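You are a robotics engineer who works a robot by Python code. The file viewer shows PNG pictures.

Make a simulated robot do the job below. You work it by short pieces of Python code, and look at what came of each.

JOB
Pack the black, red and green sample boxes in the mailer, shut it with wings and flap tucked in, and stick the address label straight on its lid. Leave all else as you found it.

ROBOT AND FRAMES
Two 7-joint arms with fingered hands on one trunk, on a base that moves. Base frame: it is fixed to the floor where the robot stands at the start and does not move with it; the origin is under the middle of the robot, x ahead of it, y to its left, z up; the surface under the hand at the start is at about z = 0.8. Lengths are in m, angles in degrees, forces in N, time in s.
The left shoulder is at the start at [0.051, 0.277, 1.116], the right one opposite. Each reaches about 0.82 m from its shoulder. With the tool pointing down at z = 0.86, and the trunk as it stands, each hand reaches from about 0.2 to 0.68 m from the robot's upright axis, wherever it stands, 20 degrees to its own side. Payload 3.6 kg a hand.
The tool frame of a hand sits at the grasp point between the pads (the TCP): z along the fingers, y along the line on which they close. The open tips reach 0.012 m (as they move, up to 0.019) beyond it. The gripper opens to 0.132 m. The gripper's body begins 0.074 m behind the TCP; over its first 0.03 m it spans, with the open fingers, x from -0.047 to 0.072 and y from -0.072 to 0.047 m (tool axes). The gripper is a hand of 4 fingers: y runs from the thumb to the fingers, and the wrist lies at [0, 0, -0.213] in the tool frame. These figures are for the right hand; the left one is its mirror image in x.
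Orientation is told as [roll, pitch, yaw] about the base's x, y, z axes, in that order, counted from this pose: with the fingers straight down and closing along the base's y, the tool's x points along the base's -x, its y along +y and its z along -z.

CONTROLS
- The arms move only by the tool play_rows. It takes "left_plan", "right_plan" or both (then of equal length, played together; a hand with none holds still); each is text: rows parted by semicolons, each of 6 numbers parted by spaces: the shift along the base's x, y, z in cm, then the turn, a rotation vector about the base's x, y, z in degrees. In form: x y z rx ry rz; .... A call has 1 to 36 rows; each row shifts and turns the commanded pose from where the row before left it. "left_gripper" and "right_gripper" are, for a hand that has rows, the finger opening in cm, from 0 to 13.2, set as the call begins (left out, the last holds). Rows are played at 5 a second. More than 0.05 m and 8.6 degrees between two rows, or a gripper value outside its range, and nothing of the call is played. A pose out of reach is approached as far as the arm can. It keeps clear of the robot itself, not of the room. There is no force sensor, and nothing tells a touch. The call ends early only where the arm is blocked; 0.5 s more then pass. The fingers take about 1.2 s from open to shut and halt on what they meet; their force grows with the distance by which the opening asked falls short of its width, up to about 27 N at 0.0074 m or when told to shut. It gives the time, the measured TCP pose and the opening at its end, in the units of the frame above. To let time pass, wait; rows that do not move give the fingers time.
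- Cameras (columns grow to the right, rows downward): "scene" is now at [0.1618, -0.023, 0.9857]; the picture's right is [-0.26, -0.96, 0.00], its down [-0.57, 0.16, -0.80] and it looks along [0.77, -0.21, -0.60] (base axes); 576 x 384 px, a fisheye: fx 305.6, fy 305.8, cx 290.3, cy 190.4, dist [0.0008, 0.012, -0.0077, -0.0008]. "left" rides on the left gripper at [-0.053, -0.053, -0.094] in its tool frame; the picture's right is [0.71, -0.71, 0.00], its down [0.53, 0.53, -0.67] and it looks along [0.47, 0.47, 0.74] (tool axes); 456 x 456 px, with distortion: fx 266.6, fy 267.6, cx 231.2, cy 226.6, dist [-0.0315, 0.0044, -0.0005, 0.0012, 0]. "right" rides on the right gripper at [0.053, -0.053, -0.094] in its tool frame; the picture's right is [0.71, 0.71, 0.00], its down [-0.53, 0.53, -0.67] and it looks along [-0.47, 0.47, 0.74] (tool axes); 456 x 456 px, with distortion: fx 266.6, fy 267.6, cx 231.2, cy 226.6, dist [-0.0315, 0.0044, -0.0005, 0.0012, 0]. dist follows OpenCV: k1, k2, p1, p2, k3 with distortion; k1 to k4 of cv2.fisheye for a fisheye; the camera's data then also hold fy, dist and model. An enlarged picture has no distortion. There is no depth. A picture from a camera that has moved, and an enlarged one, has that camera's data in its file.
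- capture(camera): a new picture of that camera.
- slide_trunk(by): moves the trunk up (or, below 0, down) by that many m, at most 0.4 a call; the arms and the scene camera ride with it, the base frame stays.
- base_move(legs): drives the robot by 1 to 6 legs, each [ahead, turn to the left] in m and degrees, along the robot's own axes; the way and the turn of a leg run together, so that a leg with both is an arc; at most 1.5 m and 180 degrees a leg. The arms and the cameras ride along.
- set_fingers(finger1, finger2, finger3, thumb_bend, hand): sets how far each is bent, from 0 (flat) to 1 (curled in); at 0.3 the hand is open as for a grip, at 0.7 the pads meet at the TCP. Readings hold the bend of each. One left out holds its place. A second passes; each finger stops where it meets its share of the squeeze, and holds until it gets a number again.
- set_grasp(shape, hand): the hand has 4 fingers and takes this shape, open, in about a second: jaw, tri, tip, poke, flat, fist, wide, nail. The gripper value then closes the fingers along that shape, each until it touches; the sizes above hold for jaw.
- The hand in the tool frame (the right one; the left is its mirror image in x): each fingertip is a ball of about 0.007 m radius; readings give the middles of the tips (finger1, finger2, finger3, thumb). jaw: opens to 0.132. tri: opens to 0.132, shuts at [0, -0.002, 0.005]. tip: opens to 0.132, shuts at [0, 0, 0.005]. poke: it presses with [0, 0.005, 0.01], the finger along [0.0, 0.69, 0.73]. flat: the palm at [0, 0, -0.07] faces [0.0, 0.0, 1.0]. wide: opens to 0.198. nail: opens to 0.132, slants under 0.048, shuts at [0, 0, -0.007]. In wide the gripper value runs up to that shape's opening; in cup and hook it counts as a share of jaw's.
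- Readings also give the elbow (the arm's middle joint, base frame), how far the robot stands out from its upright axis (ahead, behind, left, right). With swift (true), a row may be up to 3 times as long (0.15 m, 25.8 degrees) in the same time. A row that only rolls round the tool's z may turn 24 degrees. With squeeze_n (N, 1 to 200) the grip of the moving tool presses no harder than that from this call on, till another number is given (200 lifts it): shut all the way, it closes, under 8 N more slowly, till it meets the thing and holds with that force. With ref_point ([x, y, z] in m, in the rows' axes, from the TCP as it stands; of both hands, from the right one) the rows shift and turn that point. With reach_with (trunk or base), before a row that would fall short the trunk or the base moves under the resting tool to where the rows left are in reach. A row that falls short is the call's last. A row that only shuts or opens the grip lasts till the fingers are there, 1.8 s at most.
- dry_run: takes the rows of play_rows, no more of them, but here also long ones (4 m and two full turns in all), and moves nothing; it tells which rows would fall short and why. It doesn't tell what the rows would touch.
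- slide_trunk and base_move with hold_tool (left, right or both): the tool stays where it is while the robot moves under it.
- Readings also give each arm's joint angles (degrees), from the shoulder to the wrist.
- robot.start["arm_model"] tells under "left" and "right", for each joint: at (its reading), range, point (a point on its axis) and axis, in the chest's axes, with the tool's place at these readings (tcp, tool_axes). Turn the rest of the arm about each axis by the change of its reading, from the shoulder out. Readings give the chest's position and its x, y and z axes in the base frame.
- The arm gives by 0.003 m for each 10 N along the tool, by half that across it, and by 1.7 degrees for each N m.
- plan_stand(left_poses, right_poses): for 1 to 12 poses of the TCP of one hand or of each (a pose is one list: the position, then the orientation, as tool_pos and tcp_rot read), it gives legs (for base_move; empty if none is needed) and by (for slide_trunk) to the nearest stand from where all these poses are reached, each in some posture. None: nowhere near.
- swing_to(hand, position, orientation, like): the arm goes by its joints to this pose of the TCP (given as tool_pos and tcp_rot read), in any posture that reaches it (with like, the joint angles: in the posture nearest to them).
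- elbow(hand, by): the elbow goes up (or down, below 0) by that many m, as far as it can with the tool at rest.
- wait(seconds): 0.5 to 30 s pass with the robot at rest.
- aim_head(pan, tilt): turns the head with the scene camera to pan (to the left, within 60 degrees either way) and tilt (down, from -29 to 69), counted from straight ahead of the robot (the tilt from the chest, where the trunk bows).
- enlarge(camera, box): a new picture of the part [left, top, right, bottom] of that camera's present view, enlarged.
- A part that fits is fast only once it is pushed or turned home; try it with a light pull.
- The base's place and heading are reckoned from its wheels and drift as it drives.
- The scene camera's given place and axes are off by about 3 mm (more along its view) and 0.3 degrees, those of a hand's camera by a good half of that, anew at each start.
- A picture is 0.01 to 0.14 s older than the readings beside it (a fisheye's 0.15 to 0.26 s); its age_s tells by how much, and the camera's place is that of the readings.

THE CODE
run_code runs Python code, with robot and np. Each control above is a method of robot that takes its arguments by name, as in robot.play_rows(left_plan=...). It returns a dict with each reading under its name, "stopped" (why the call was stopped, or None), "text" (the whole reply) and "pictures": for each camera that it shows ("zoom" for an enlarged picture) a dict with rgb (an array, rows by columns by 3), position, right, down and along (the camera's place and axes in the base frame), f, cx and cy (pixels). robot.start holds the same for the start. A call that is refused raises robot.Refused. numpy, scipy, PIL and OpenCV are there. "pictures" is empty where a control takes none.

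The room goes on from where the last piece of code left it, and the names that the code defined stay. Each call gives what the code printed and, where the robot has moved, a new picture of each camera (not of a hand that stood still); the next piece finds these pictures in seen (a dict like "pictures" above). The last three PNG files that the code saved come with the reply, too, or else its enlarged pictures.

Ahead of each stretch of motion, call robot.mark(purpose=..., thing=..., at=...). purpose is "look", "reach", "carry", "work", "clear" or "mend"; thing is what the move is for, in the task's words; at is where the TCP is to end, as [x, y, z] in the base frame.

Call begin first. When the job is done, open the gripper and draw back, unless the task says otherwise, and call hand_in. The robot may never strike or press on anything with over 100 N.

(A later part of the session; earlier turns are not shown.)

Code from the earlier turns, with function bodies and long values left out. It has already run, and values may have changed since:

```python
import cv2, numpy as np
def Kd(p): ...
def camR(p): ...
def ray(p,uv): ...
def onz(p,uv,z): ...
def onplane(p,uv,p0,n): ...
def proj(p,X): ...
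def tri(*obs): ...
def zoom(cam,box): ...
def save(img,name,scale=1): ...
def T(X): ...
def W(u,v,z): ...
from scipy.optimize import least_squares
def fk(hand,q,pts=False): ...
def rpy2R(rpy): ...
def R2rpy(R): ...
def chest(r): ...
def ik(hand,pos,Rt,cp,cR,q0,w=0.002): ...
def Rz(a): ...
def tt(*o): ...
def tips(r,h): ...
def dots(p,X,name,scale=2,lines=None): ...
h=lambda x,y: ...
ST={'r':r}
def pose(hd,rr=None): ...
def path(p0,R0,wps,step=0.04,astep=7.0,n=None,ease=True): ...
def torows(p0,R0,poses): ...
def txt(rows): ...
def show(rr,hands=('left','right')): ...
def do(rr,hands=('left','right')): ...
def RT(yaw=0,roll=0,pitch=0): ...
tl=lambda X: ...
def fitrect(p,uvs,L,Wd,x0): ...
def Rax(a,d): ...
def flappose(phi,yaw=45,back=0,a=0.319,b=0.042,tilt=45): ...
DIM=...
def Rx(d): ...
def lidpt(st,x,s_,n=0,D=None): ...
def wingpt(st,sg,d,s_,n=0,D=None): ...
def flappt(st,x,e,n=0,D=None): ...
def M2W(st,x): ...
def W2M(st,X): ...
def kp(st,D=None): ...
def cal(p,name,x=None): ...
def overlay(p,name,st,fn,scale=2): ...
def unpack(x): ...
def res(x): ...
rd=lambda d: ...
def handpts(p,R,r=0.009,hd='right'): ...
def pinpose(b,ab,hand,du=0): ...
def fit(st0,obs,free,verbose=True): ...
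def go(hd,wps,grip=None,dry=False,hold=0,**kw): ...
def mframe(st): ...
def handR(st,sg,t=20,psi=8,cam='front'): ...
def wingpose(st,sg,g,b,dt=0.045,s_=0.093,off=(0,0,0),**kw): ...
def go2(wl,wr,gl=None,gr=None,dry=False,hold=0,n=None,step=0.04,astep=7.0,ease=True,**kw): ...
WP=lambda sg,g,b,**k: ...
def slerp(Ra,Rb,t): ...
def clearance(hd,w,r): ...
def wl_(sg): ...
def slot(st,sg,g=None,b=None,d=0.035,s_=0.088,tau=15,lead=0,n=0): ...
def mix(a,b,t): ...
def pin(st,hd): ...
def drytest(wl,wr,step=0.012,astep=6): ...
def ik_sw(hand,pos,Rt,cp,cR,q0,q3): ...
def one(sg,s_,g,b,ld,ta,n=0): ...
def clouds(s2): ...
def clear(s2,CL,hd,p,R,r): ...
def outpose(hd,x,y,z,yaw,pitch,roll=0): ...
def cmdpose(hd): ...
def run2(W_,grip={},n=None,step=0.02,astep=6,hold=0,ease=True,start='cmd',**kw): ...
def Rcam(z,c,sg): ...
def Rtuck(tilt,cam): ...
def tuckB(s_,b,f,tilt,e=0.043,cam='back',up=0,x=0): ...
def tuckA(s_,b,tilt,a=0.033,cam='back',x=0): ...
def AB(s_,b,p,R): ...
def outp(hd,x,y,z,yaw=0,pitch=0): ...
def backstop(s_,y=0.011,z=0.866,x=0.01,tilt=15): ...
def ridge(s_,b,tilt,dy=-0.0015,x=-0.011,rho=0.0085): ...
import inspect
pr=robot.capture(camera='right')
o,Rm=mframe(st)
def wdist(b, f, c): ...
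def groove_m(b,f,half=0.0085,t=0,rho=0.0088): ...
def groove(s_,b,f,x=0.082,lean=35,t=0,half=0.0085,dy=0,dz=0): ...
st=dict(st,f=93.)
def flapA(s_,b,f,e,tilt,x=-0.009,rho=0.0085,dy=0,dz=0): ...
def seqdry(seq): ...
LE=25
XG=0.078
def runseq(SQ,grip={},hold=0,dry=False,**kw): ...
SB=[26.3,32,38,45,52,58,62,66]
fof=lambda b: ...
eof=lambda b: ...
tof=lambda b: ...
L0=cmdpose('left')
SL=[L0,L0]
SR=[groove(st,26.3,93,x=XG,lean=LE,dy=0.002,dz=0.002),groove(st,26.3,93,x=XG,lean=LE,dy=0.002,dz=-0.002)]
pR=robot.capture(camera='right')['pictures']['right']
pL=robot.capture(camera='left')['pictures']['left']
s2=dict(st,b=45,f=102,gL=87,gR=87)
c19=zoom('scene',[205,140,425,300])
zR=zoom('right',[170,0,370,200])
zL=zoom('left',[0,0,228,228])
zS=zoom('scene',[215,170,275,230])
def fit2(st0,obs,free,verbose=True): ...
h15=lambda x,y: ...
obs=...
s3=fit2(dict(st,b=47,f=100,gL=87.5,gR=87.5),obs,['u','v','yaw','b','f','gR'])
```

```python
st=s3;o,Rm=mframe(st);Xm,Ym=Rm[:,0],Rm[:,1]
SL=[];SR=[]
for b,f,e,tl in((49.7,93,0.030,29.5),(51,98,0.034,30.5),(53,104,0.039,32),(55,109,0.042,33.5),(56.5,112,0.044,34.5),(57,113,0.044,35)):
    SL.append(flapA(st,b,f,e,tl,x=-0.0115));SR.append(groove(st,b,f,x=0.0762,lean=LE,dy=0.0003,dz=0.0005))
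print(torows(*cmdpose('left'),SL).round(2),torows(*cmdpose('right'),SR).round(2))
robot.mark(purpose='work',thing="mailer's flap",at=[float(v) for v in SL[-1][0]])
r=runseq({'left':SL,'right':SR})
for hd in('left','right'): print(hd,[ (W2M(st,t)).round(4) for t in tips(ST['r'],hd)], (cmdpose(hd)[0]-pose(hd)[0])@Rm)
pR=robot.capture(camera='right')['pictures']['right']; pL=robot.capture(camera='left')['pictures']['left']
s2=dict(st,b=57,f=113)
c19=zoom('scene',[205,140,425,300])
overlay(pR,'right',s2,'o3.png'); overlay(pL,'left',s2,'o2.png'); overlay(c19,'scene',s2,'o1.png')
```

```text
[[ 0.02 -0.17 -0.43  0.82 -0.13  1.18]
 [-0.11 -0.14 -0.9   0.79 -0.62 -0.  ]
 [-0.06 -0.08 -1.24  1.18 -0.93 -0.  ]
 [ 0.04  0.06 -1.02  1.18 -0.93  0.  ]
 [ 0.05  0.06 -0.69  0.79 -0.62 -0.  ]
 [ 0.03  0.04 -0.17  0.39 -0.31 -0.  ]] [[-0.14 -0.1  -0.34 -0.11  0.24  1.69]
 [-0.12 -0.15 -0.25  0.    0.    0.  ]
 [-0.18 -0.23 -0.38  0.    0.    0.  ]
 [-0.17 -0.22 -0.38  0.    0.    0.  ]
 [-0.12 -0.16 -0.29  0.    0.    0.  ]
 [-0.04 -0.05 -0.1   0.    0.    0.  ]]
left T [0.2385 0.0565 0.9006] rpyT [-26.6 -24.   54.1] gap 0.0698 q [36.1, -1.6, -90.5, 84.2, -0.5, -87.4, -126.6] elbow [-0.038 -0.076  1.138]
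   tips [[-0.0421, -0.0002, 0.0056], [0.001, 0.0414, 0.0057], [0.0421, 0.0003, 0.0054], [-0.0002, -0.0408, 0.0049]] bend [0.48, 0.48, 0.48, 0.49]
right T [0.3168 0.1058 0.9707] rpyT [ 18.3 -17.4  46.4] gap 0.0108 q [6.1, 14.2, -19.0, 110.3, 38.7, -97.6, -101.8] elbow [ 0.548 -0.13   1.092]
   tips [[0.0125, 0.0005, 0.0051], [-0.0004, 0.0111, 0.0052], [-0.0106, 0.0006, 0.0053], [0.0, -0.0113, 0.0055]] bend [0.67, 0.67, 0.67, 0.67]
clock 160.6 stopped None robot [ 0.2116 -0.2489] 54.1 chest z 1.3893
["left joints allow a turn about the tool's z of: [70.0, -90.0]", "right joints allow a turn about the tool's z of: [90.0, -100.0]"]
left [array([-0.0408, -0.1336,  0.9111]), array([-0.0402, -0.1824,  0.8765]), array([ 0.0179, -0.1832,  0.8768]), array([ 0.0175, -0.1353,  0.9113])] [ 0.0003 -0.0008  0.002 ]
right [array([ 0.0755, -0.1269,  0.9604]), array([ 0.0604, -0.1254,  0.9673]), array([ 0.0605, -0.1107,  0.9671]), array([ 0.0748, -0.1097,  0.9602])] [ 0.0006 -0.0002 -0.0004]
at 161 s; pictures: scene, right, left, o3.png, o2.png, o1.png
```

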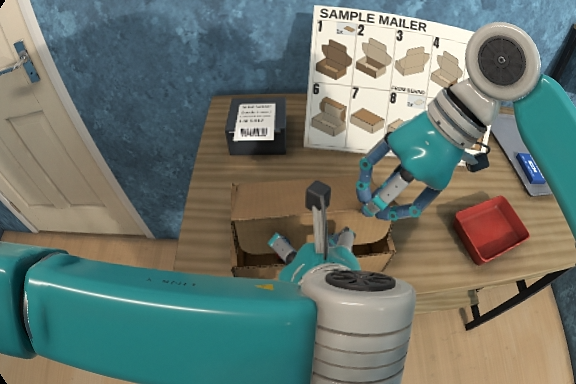

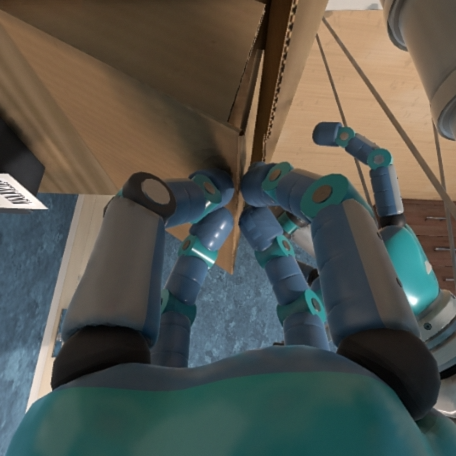

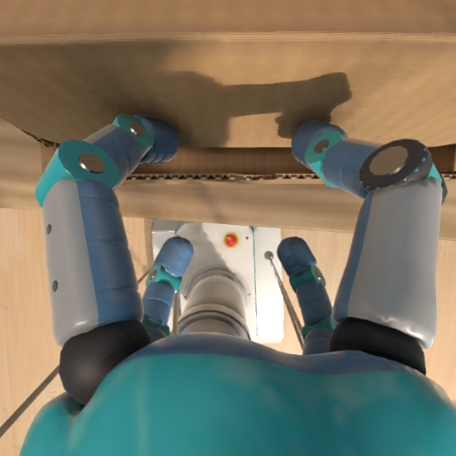

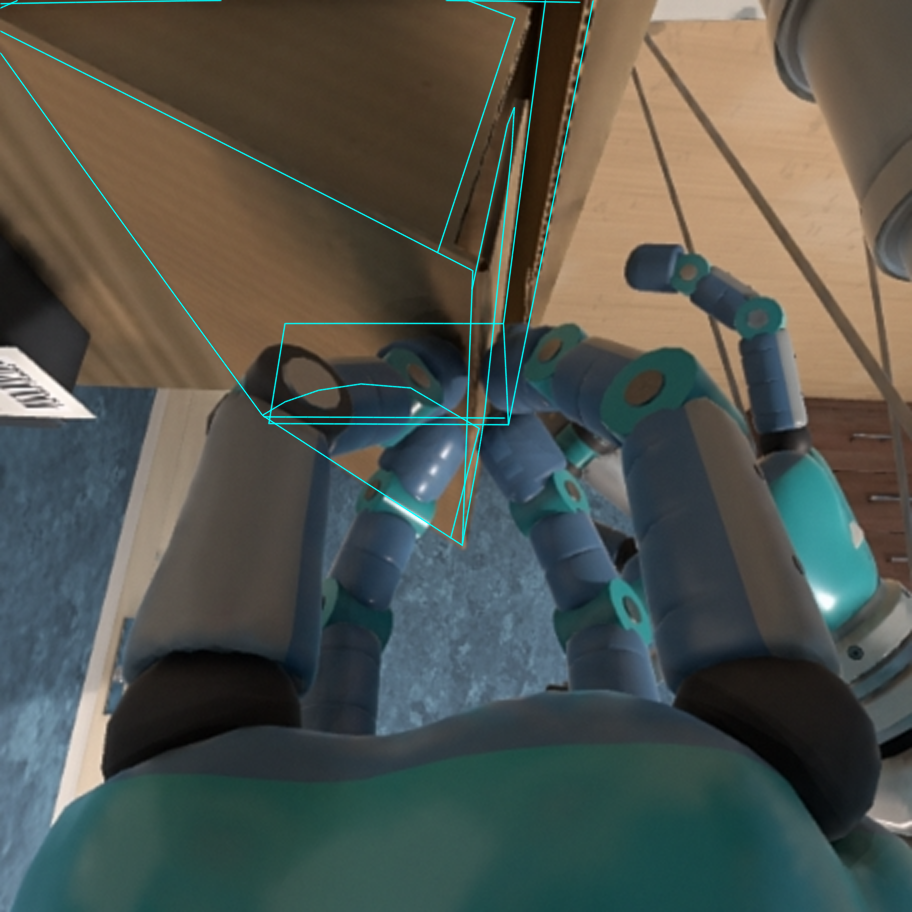

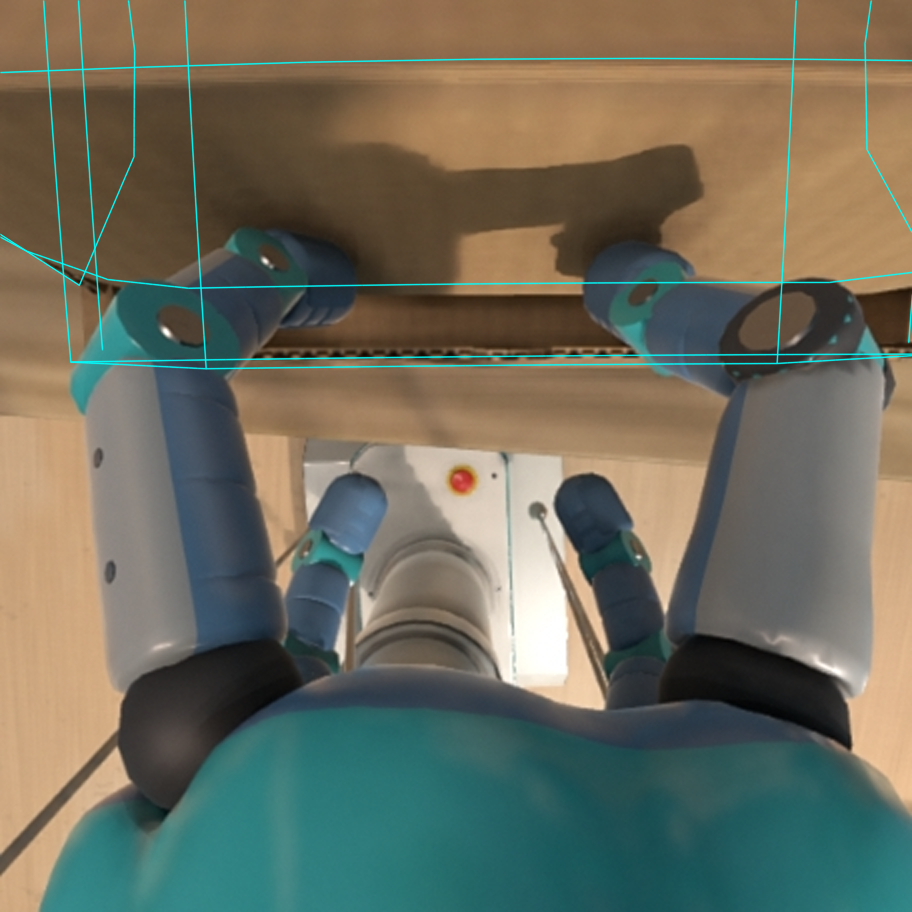

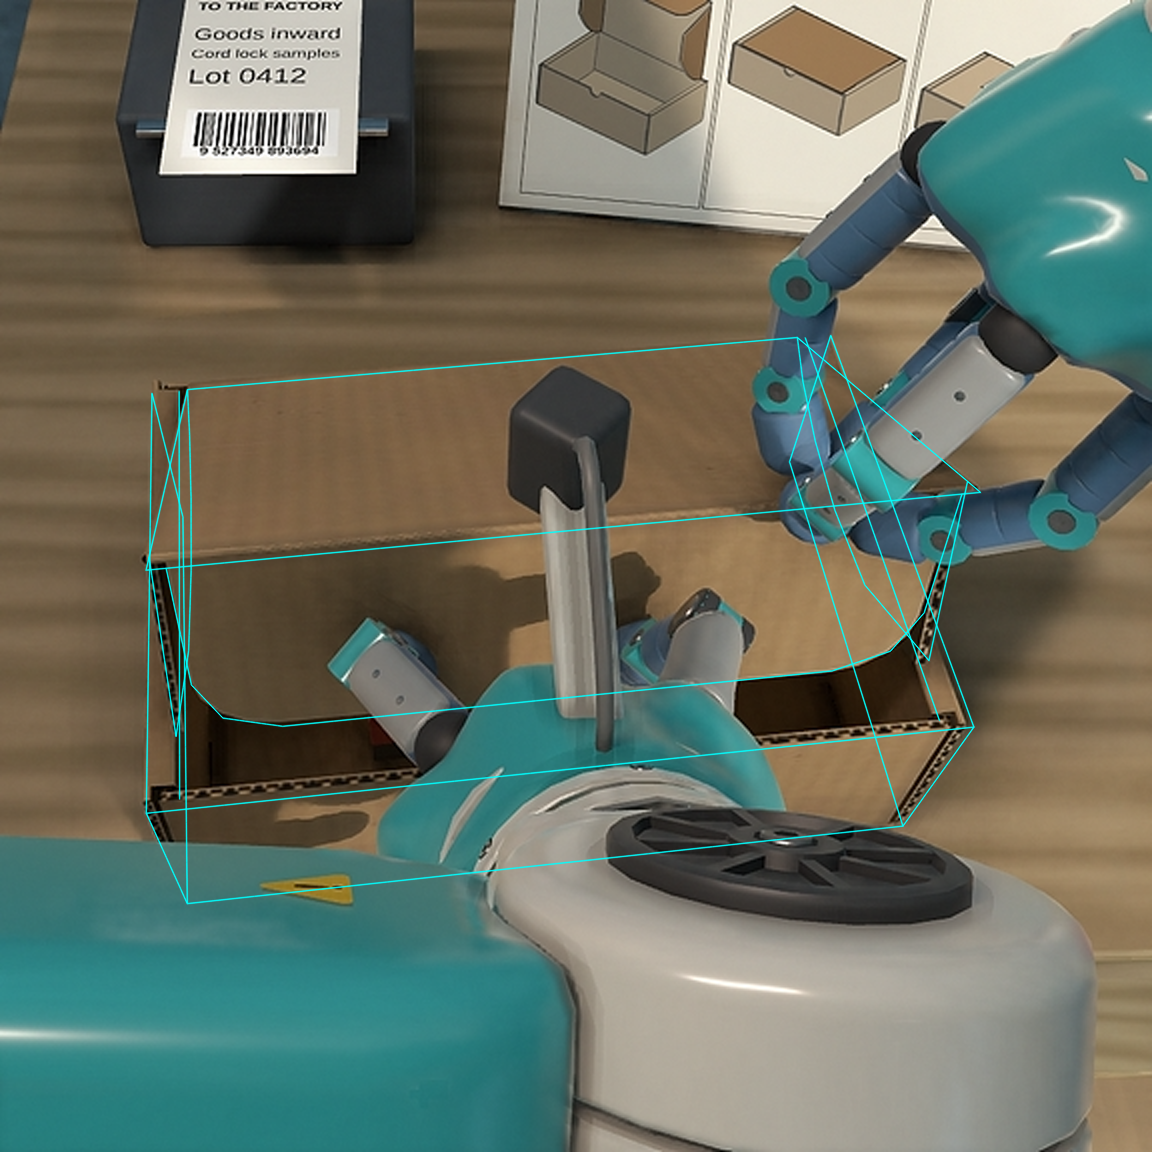

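```python
zS=zoom('scene',[215,85,295,165]); save(zS['rgb'],'z3.png',2)
zR=zoom('right',[0,110,110,220]); save(zR['rgb'],'z1.png',2)
p154=pr['pictures']['right']; save(p154['rgb'][160:300,10:110],'z2.png',6)
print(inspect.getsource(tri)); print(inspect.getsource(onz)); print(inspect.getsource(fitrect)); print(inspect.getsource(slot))
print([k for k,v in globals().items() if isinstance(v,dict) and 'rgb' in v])
```

```text
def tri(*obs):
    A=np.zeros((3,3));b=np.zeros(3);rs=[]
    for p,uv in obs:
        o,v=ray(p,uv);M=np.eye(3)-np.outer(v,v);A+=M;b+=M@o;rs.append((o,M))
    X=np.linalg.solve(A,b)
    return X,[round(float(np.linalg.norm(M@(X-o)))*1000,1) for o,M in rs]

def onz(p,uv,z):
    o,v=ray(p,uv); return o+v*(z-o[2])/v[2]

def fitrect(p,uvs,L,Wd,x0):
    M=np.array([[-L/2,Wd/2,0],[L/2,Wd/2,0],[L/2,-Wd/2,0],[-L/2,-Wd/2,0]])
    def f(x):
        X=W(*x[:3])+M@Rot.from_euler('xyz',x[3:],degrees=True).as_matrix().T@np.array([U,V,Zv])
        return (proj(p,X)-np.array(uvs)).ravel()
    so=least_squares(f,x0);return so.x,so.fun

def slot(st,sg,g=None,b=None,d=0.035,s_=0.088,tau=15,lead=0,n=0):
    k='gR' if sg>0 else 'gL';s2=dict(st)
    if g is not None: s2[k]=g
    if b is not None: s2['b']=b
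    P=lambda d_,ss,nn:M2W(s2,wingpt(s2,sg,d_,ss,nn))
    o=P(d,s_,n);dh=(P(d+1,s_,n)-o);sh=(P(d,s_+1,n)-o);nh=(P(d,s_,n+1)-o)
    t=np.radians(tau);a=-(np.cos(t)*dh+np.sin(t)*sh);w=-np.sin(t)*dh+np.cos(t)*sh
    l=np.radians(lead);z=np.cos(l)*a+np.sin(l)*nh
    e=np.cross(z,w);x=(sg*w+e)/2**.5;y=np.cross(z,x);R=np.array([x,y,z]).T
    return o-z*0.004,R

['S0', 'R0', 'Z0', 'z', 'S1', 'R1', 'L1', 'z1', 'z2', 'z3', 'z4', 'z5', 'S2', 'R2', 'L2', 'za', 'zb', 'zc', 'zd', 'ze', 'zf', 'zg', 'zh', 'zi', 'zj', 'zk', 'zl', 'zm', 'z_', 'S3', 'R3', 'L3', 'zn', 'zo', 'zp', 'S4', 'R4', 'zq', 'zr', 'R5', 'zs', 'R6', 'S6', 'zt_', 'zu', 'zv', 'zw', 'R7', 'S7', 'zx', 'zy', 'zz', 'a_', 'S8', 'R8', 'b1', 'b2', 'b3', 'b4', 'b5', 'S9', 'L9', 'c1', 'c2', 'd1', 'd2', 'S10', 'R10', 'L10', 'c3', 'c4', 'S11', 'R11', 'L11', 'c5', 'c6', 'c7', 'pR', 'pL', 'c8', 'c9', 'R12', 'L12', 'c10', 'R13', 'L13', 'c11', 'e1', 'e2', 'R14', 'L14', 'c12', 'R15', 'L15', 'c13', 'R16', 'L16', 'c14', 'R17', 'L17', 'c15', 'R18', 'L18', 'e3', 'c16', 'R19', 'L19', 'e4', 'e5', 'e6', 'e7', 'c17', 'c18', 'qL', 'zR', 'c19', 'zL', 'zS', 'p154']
at 161 s; pictures: z3.png, z1.png, z2.png
```

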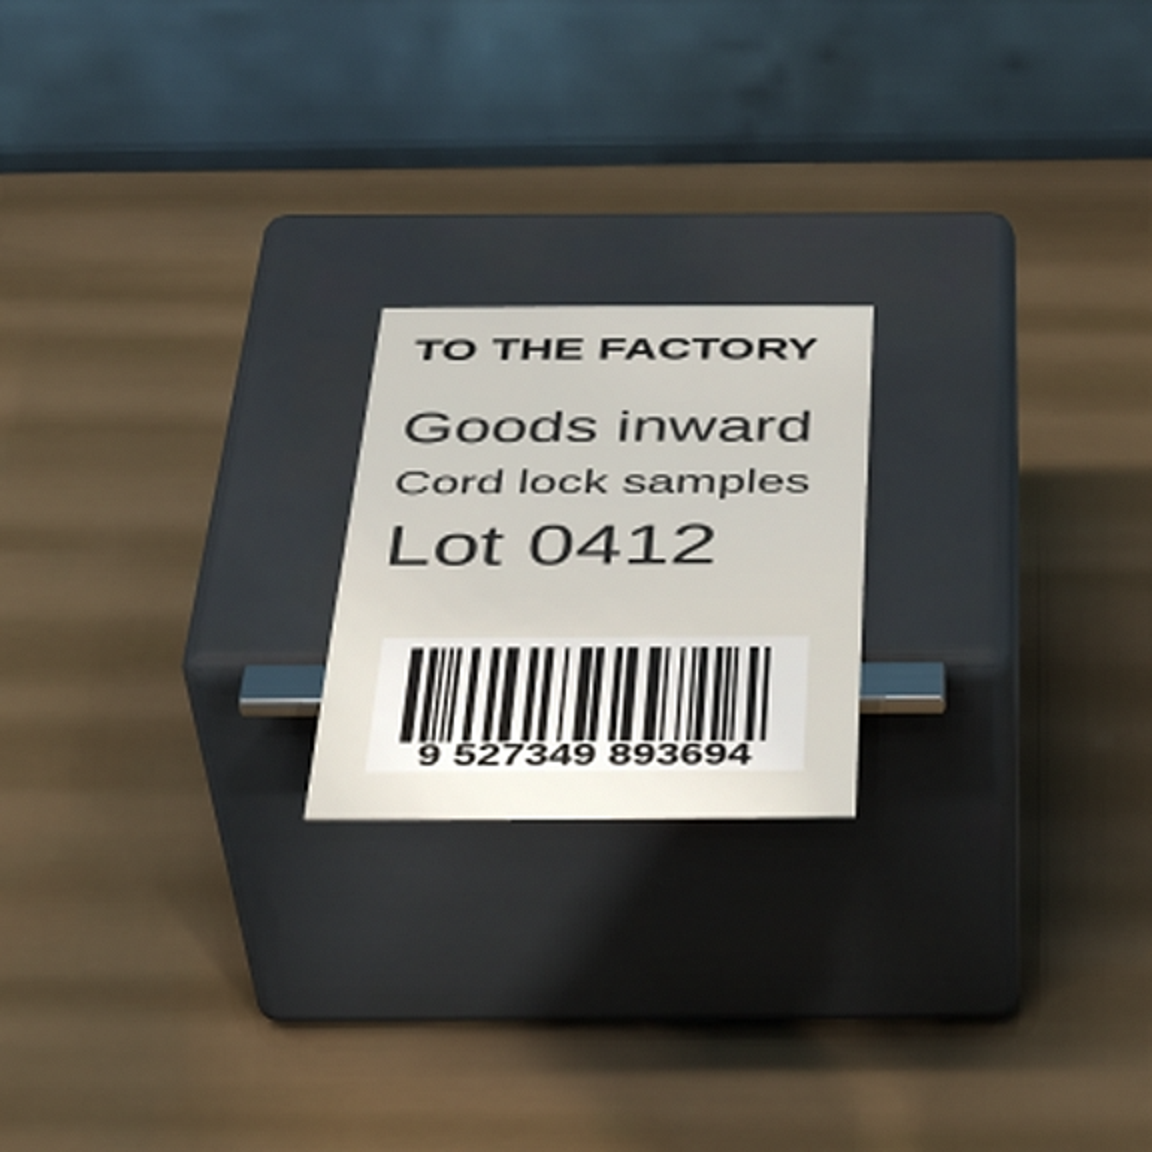

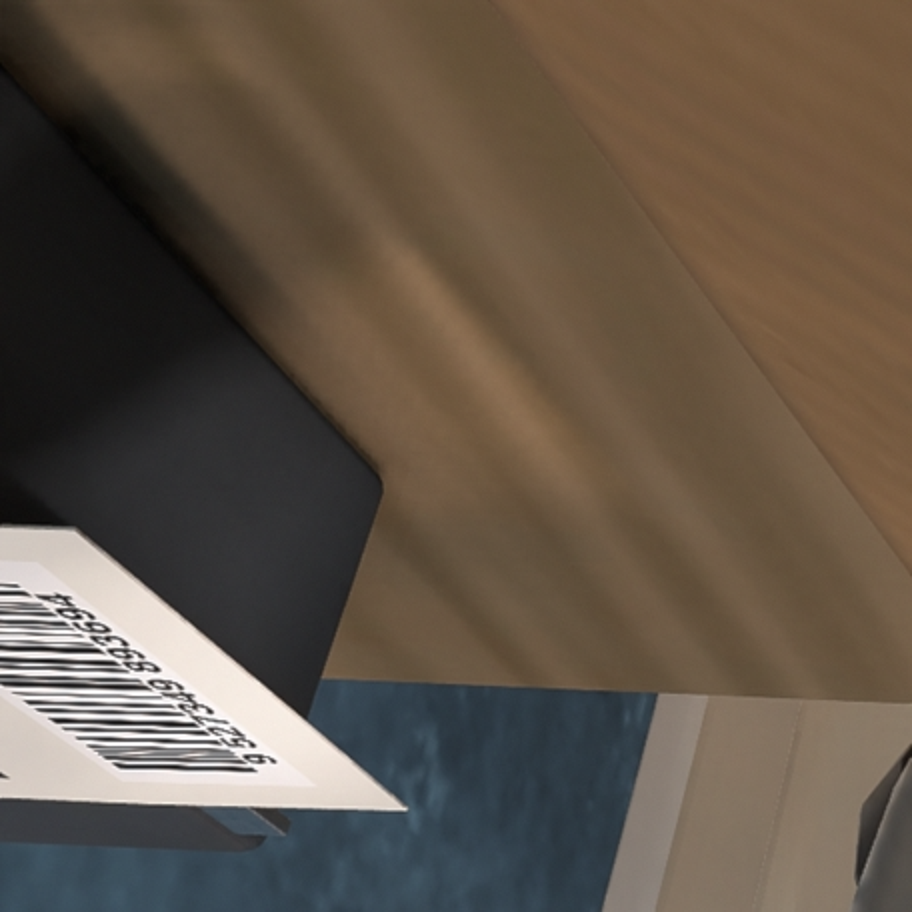

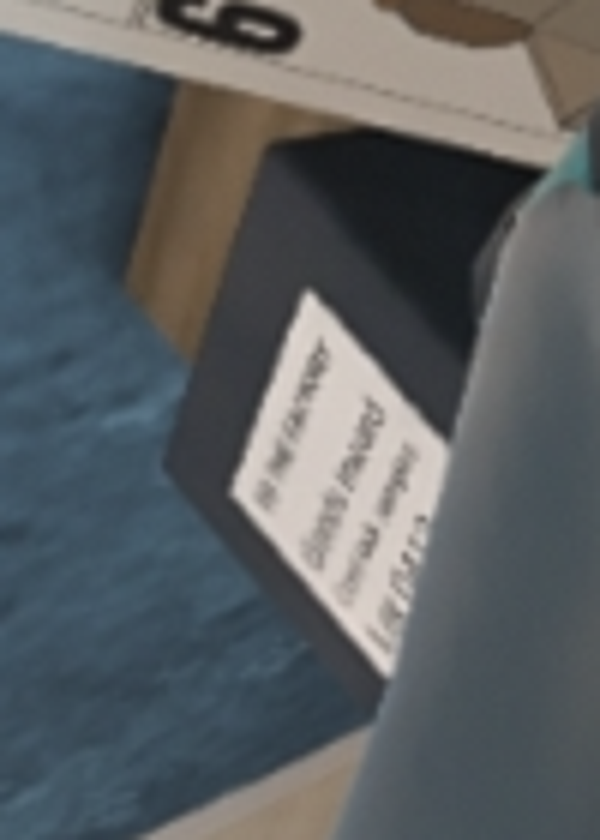

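```python
qS=cal(zS,'scene');qR=cal(zR,'right');q4=cal(p154,'right')
h6=lambda x,y:(10+(x+0.5)/6-0.5,160+(y+0.5)/6-0.5)
LB={}
for k,ob in dict(FL=[(qS,h(303,820)),(qR,h(408,810))],FR=[(qS,h(856,817)),(qR,h(77,529))],BL=[(qS,h(382,308)),(q4,h6(229,495))],BR=[(qS,h(875,306)),(q4,h6(308,287))],
   barL=[(qS,h(239,702)),(qR,h(285,836))],dBL=[(qS,h(270,215)),(q4,h6(163,465))],dbot=[(qS,h(260,1017)),(qR,h(382,485))]).items():
    X,e=tri(*ob);LB[k]=X;print(k,T(X).round(4),e)
z0=np.mean([LB[k][2] for k in('FL','FR','BL','BR')])
for k,uv in dict(FL=h(303,820),FR=h(856,817),BL=h(382,308),BR=h(875,306),barR=h(945,697),barRb=h(943,662),dFL=h(185,660),dFR=h(1020,655),dBR=h(1015,215)).items(): print(k,T(onz(qS,uv,z0)).round(4))
print(T(onz(qS,h(1020,1015),0.805)),T(onz(qS,h(260,1018),0.805)))
zH=zoom('scene',[345,85,445,170]); save(zH['rgb'],'z1.png',1.5)
```

```text
FL [0.1173 0.3181 0.8775] [0.5, 0.5]
FR [0.1923 0.3166 0.8766] [0.4, 0.4]
BL [0.1208 0.4324 0.8763] [0.9, 0.9]
BR [0.1963 0.4315 0.875 ] [1.0, 1.0]
barL [0.1067 0.3424 0.8776] [0.4, 0.4]
dBL [0.1012 0.4602 0.8733] [1.6, 1.6]
dbot [0.0972 0.3525 0.8049] [0.8, 0.8]
FL [0.1171 0.32   0.8763]
FR [0.1923 0.3174 0.8763]
BL [0.1205 0.434  0.8763]
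BR [0.1961 0.4313 0.8763]
barR [0.205  0.3413 0.8763]
barRb [0.2048 0.3487 0.8763]
dFL [0.0979 0.3537 0.8763]
dFR [0.2157 0.3497 0.8763]
dBR [0.2183 0.4537 0.8763]
[0.2148 0.349  0.805 ] [0.0971 0.3533 0.805 ]
at 161 s; pictures: z1.png
```

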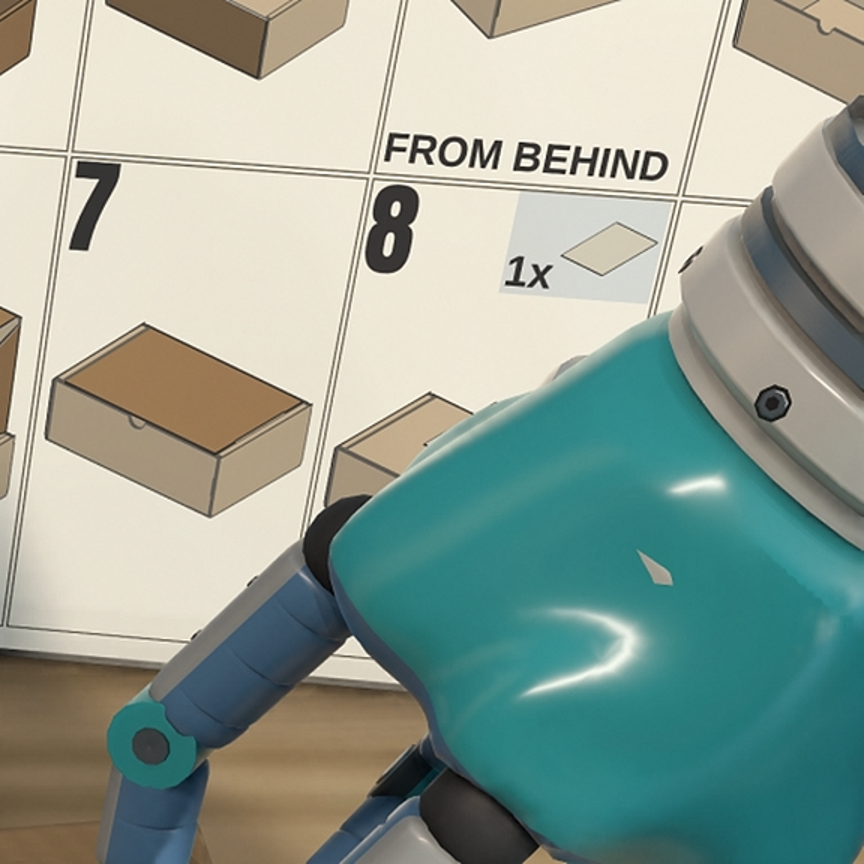

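```python
def rear(s_,b,t,a=0.0085,x=0.0762,lean=LE,half=0.0085,n=0.0088):
    s2=dict(s_,b=b);Rm_=mframe(s_)[1];P=M2W(s2,lidpt(s2,x,DIM['Ll']-a,n))
    al=np.radians(lean);Rt=Rx(t);z=Rm_@Rt@[-np.sin(al),0,-np.cos(al)];c=Rm_@Rt@[np.cos(al),0,-np.sin(al)];w=Rm_@Rt@[0,1,0]
    return P-w*half-c*half-z*0.005,Rcam(z,c,1)
SL=[];SR=[]
for b,f,e in((58.5,113,0.044),(61,112,0.044),(64,110,0.043),(67,107,0.040)):
    SL.append(flapA(st,b,f,e,35,x=-0.0115));SR.append(groove(st,b,f,x=0.0762,lean=LE,dy=0.0003,dz=0.0005))
pA,RA=SL[-1]
print(W2M(st,groove(st,70,102,x=0.0762,lean=LE)[0]),W2M(st,rear(st,70,0,a=0.006)[0]))
for (b,t,a),d in zip(((70,-1,0.006),(74,-3,0.007),(78.5,-5.5,0.008),(83,-8,0.009),(86.5,-10,0.0095),(89,-10,0.01),(90.7,-10,0.01)),
     ([0,-0.006,0.003],[-0.004,-0.018,0.010],[-0.014,-0.028,0.022],[-0.032,-0.032,0.036],[-0.055,-0.030,0.047],[-0.075,-0.025,0.053],[-0.085,-0.022,0.055])):
    SR.append(rear(st,b,t,a));SL.append((pA+Rm@np.array(d),RA))
print(torows(*cmdpose('left'),SL).round(2),torows(*cmdpose('right'),SR).round(2))
robot.mark(purpose='work',thing="mailer's lid and flap",at=[float(v) for v in SR[-1][0]])
r=runseq({'left':SL,'right':SR})
for hd in('left','right'): print(hd,[ (W2M(st,t)).round(4) for t in tips(ST['r'],hd)], (cmdpose(hd)[0]-pose(hd)[0])@Rm)
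pR=robot.capture(camera='right')['pictures']['right']; pL=robot.capture(camera='left')['pictures']['left']
c19=zoom('scene',[205,140,425,300])
save(pR['rgb'],'o3.png',2); save(pL['rgb'],'o2.png',2); save(c19['rgb'],'o1.png',2)
```

```text
[ 0.0706 -0.1313  0.9399] [ 0.0706 -0.1329  0.9405]
[[-0.08 -0.05 -0.36 -0.17  0.33  0.62]
 [-0.12 -0.16 -0.57  0.    0.    0.  ]
 [-0.16 -0.2  -0.58  0.    0.    0.  ]
 [-0.17 -0.22 -0.38  0.    0.    0.  ]
 [-0.37 -0.47  0.3   0.    0.    0.  ]
 [-1.06 -0.7   0.7   0.    0.    0.  ]
 [-1.4  -0.17  1.2   0.    0.    0.  ]
 [-1.66  0.8   1.4   0.    0.    0.  ]
 [-1.69  1.58  1.1   0.    0.    0.  ]
 [-1.27  1.63  0.6   0.    0.    0.  ]
 [-0.6   0.85  0.2   0.    0.    0.  ]] [[-0.1  -0.12 -0.34  0.13  0.07 -0.35]
 [-0.18 -0.23 -0.51  0.    0.    0.  ]
 [-0.2  -0.25 -0.63  0.    0.    0.  ]
 [-0.18 -0.22 -0.64  0.    0.    0.  ]
 [-0.26 -0.33 -0.64 -0.79  0.62 -0.  ]
 [-0.14 -0.18 -0.88 -1.57  1.23  0.  ]
 [-0.11 -0.14 -1.   -1.97  1.54 -0.  ]
 [-0.06 -0.08 -1.   -1.97  1.54  0.  ]
 [-0.03 -0.04 -0.78 -1.57  1.23 -0.  ]
 [-0.01 -0.01 -0.58  0.    0.    0.  ]
 [-0.02 -0.02 -0.39  0.    0.    0.  ]]
left T [0.1566 0.0222 0.9363] rpyT [-26.  -23.6  54.5] gap 0.0708 q [34.6, 14.0, -91.7, 108.8, -1.7, -96.9, -125.5] elbow [-0.124 -0.077  1.135]
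   tips [[-0.0421, -0.0002, 0.0056], [0.001, 0.0414, 0.0057], [0.0421, 0.0003, 0.0054], [-0.0006, -0.042, 0.0045]] bend [0.48, 0.48, 0.48, 0.49]
right T [0.3189 0.0839 0.8965] rpyT [25.6 -9.9 44.1] gap 0.0102 q [5.9, 13.2, -20.7, 94.6, 41.7, -92.4, -105.6] elbow [ 0.543 -0.134  1.09 ]
   tips [[0.0125, 0.0005, 0.0051], [-0.0004, 0.0111, 0.0052], [-0.0106, 0.0006, 0.0053], [0.0, -0.0113, 0.0055]] bend [0.67, 0.67, 0.67, 0.67]
clock 163.3 stopped None robot [ 0.2116 -0.2489] 54.1 chest z 1.3898
["left joints allow a turn about the tool's z of: [100.0, -180.0]", "right joints allow a turn about the tool's z of: [110.0, -80.0]"]
left [array([-0.1252, -0.1625,  0.9465]), array([-0.1241, -0.2117,  0.9125]), array([-0.066 , -0.2118,  0.9128]), array([-0.0663, -0.1629,  0.9476])] [-0.0012 -0.0021  0.0021]
right [array([ 0.076 , -0.1502,  0.8879]), array([ 0.0609, -0.1473,  0.8946]), array([ 0.0611, -0.1329,  0.8918]), array([ 0.0754, -0.1333,  0.8847])] [ 0.0002  0.001  -0.0003]
at 163 s; pictures: scene, right, left, o3.png, o2.png, o1.png
```

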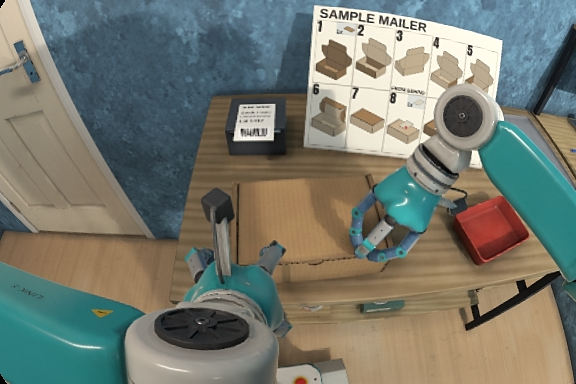

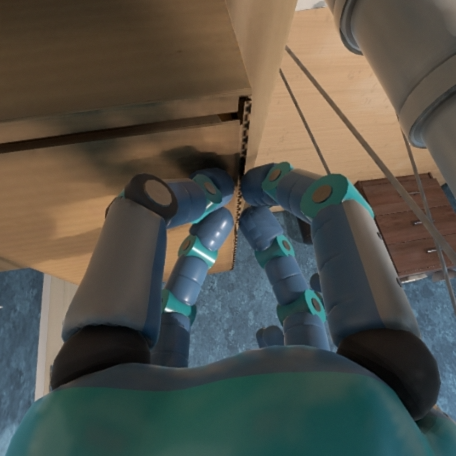

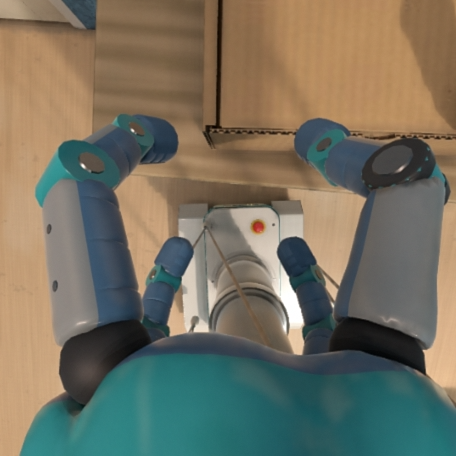

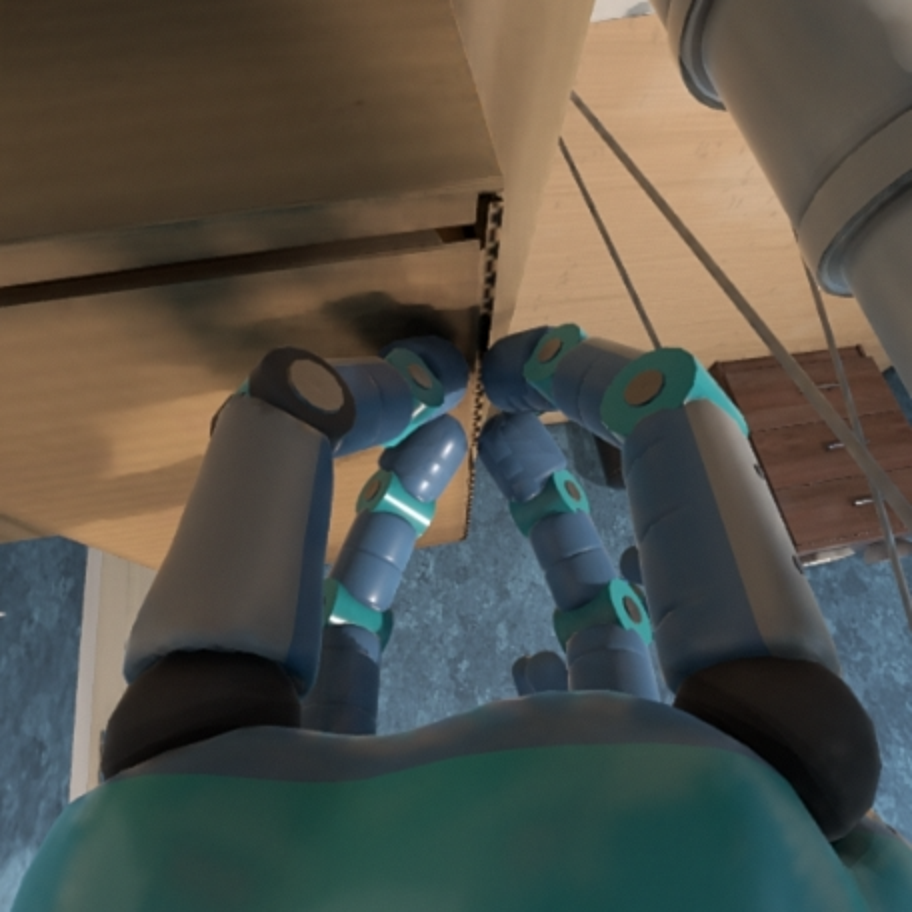

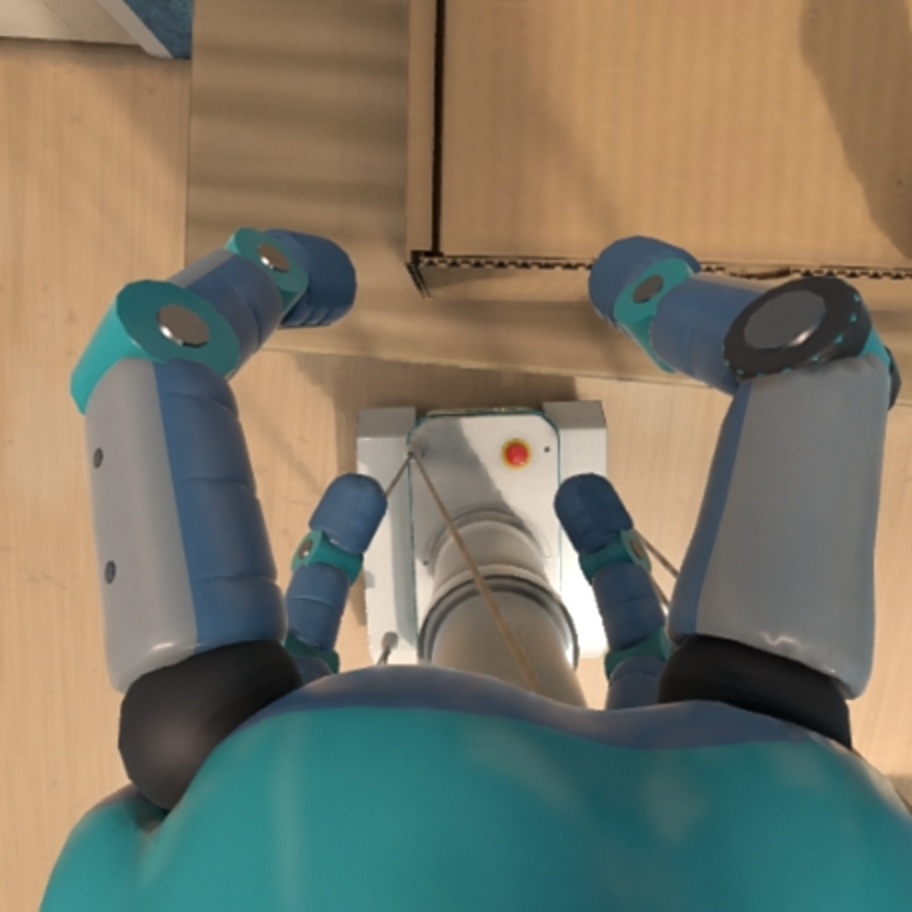

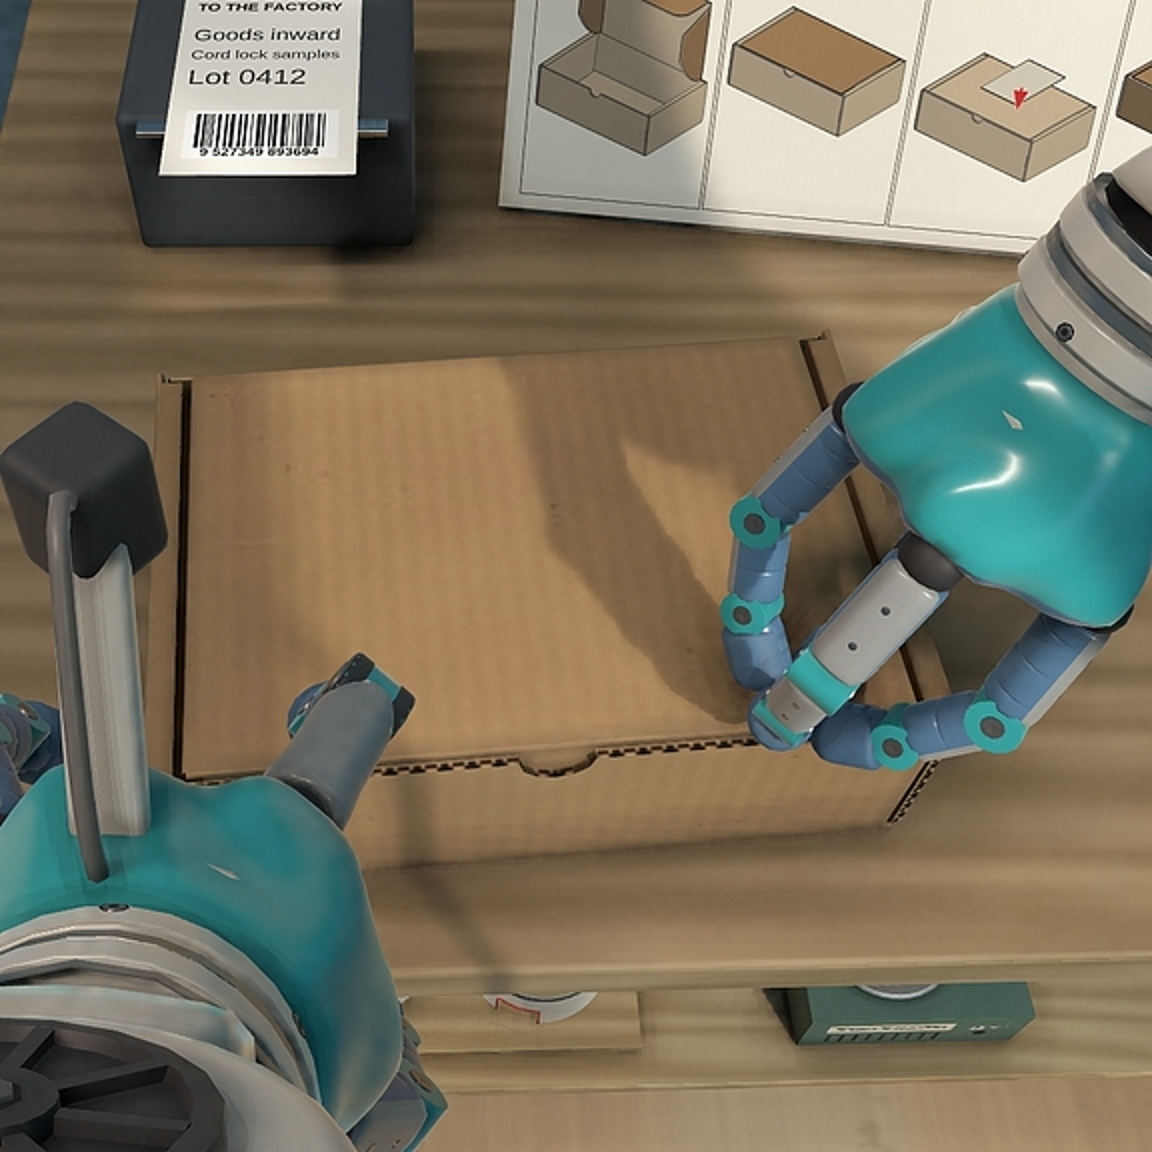

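```python
zR=zoom('right',[180,70,290,180]); save(zR['rgb'],'z1.png',2)
zL=zoom('left',[180,90,260,170]); save(zL['rgb'],'z2.png',2)
zS=zoom('scene',[280,235,350,305]); save(zS['rgb'],'z3.png',1.5)
```

```text
at 163 s; pictures: z1.png, z2.png, z3.png
```

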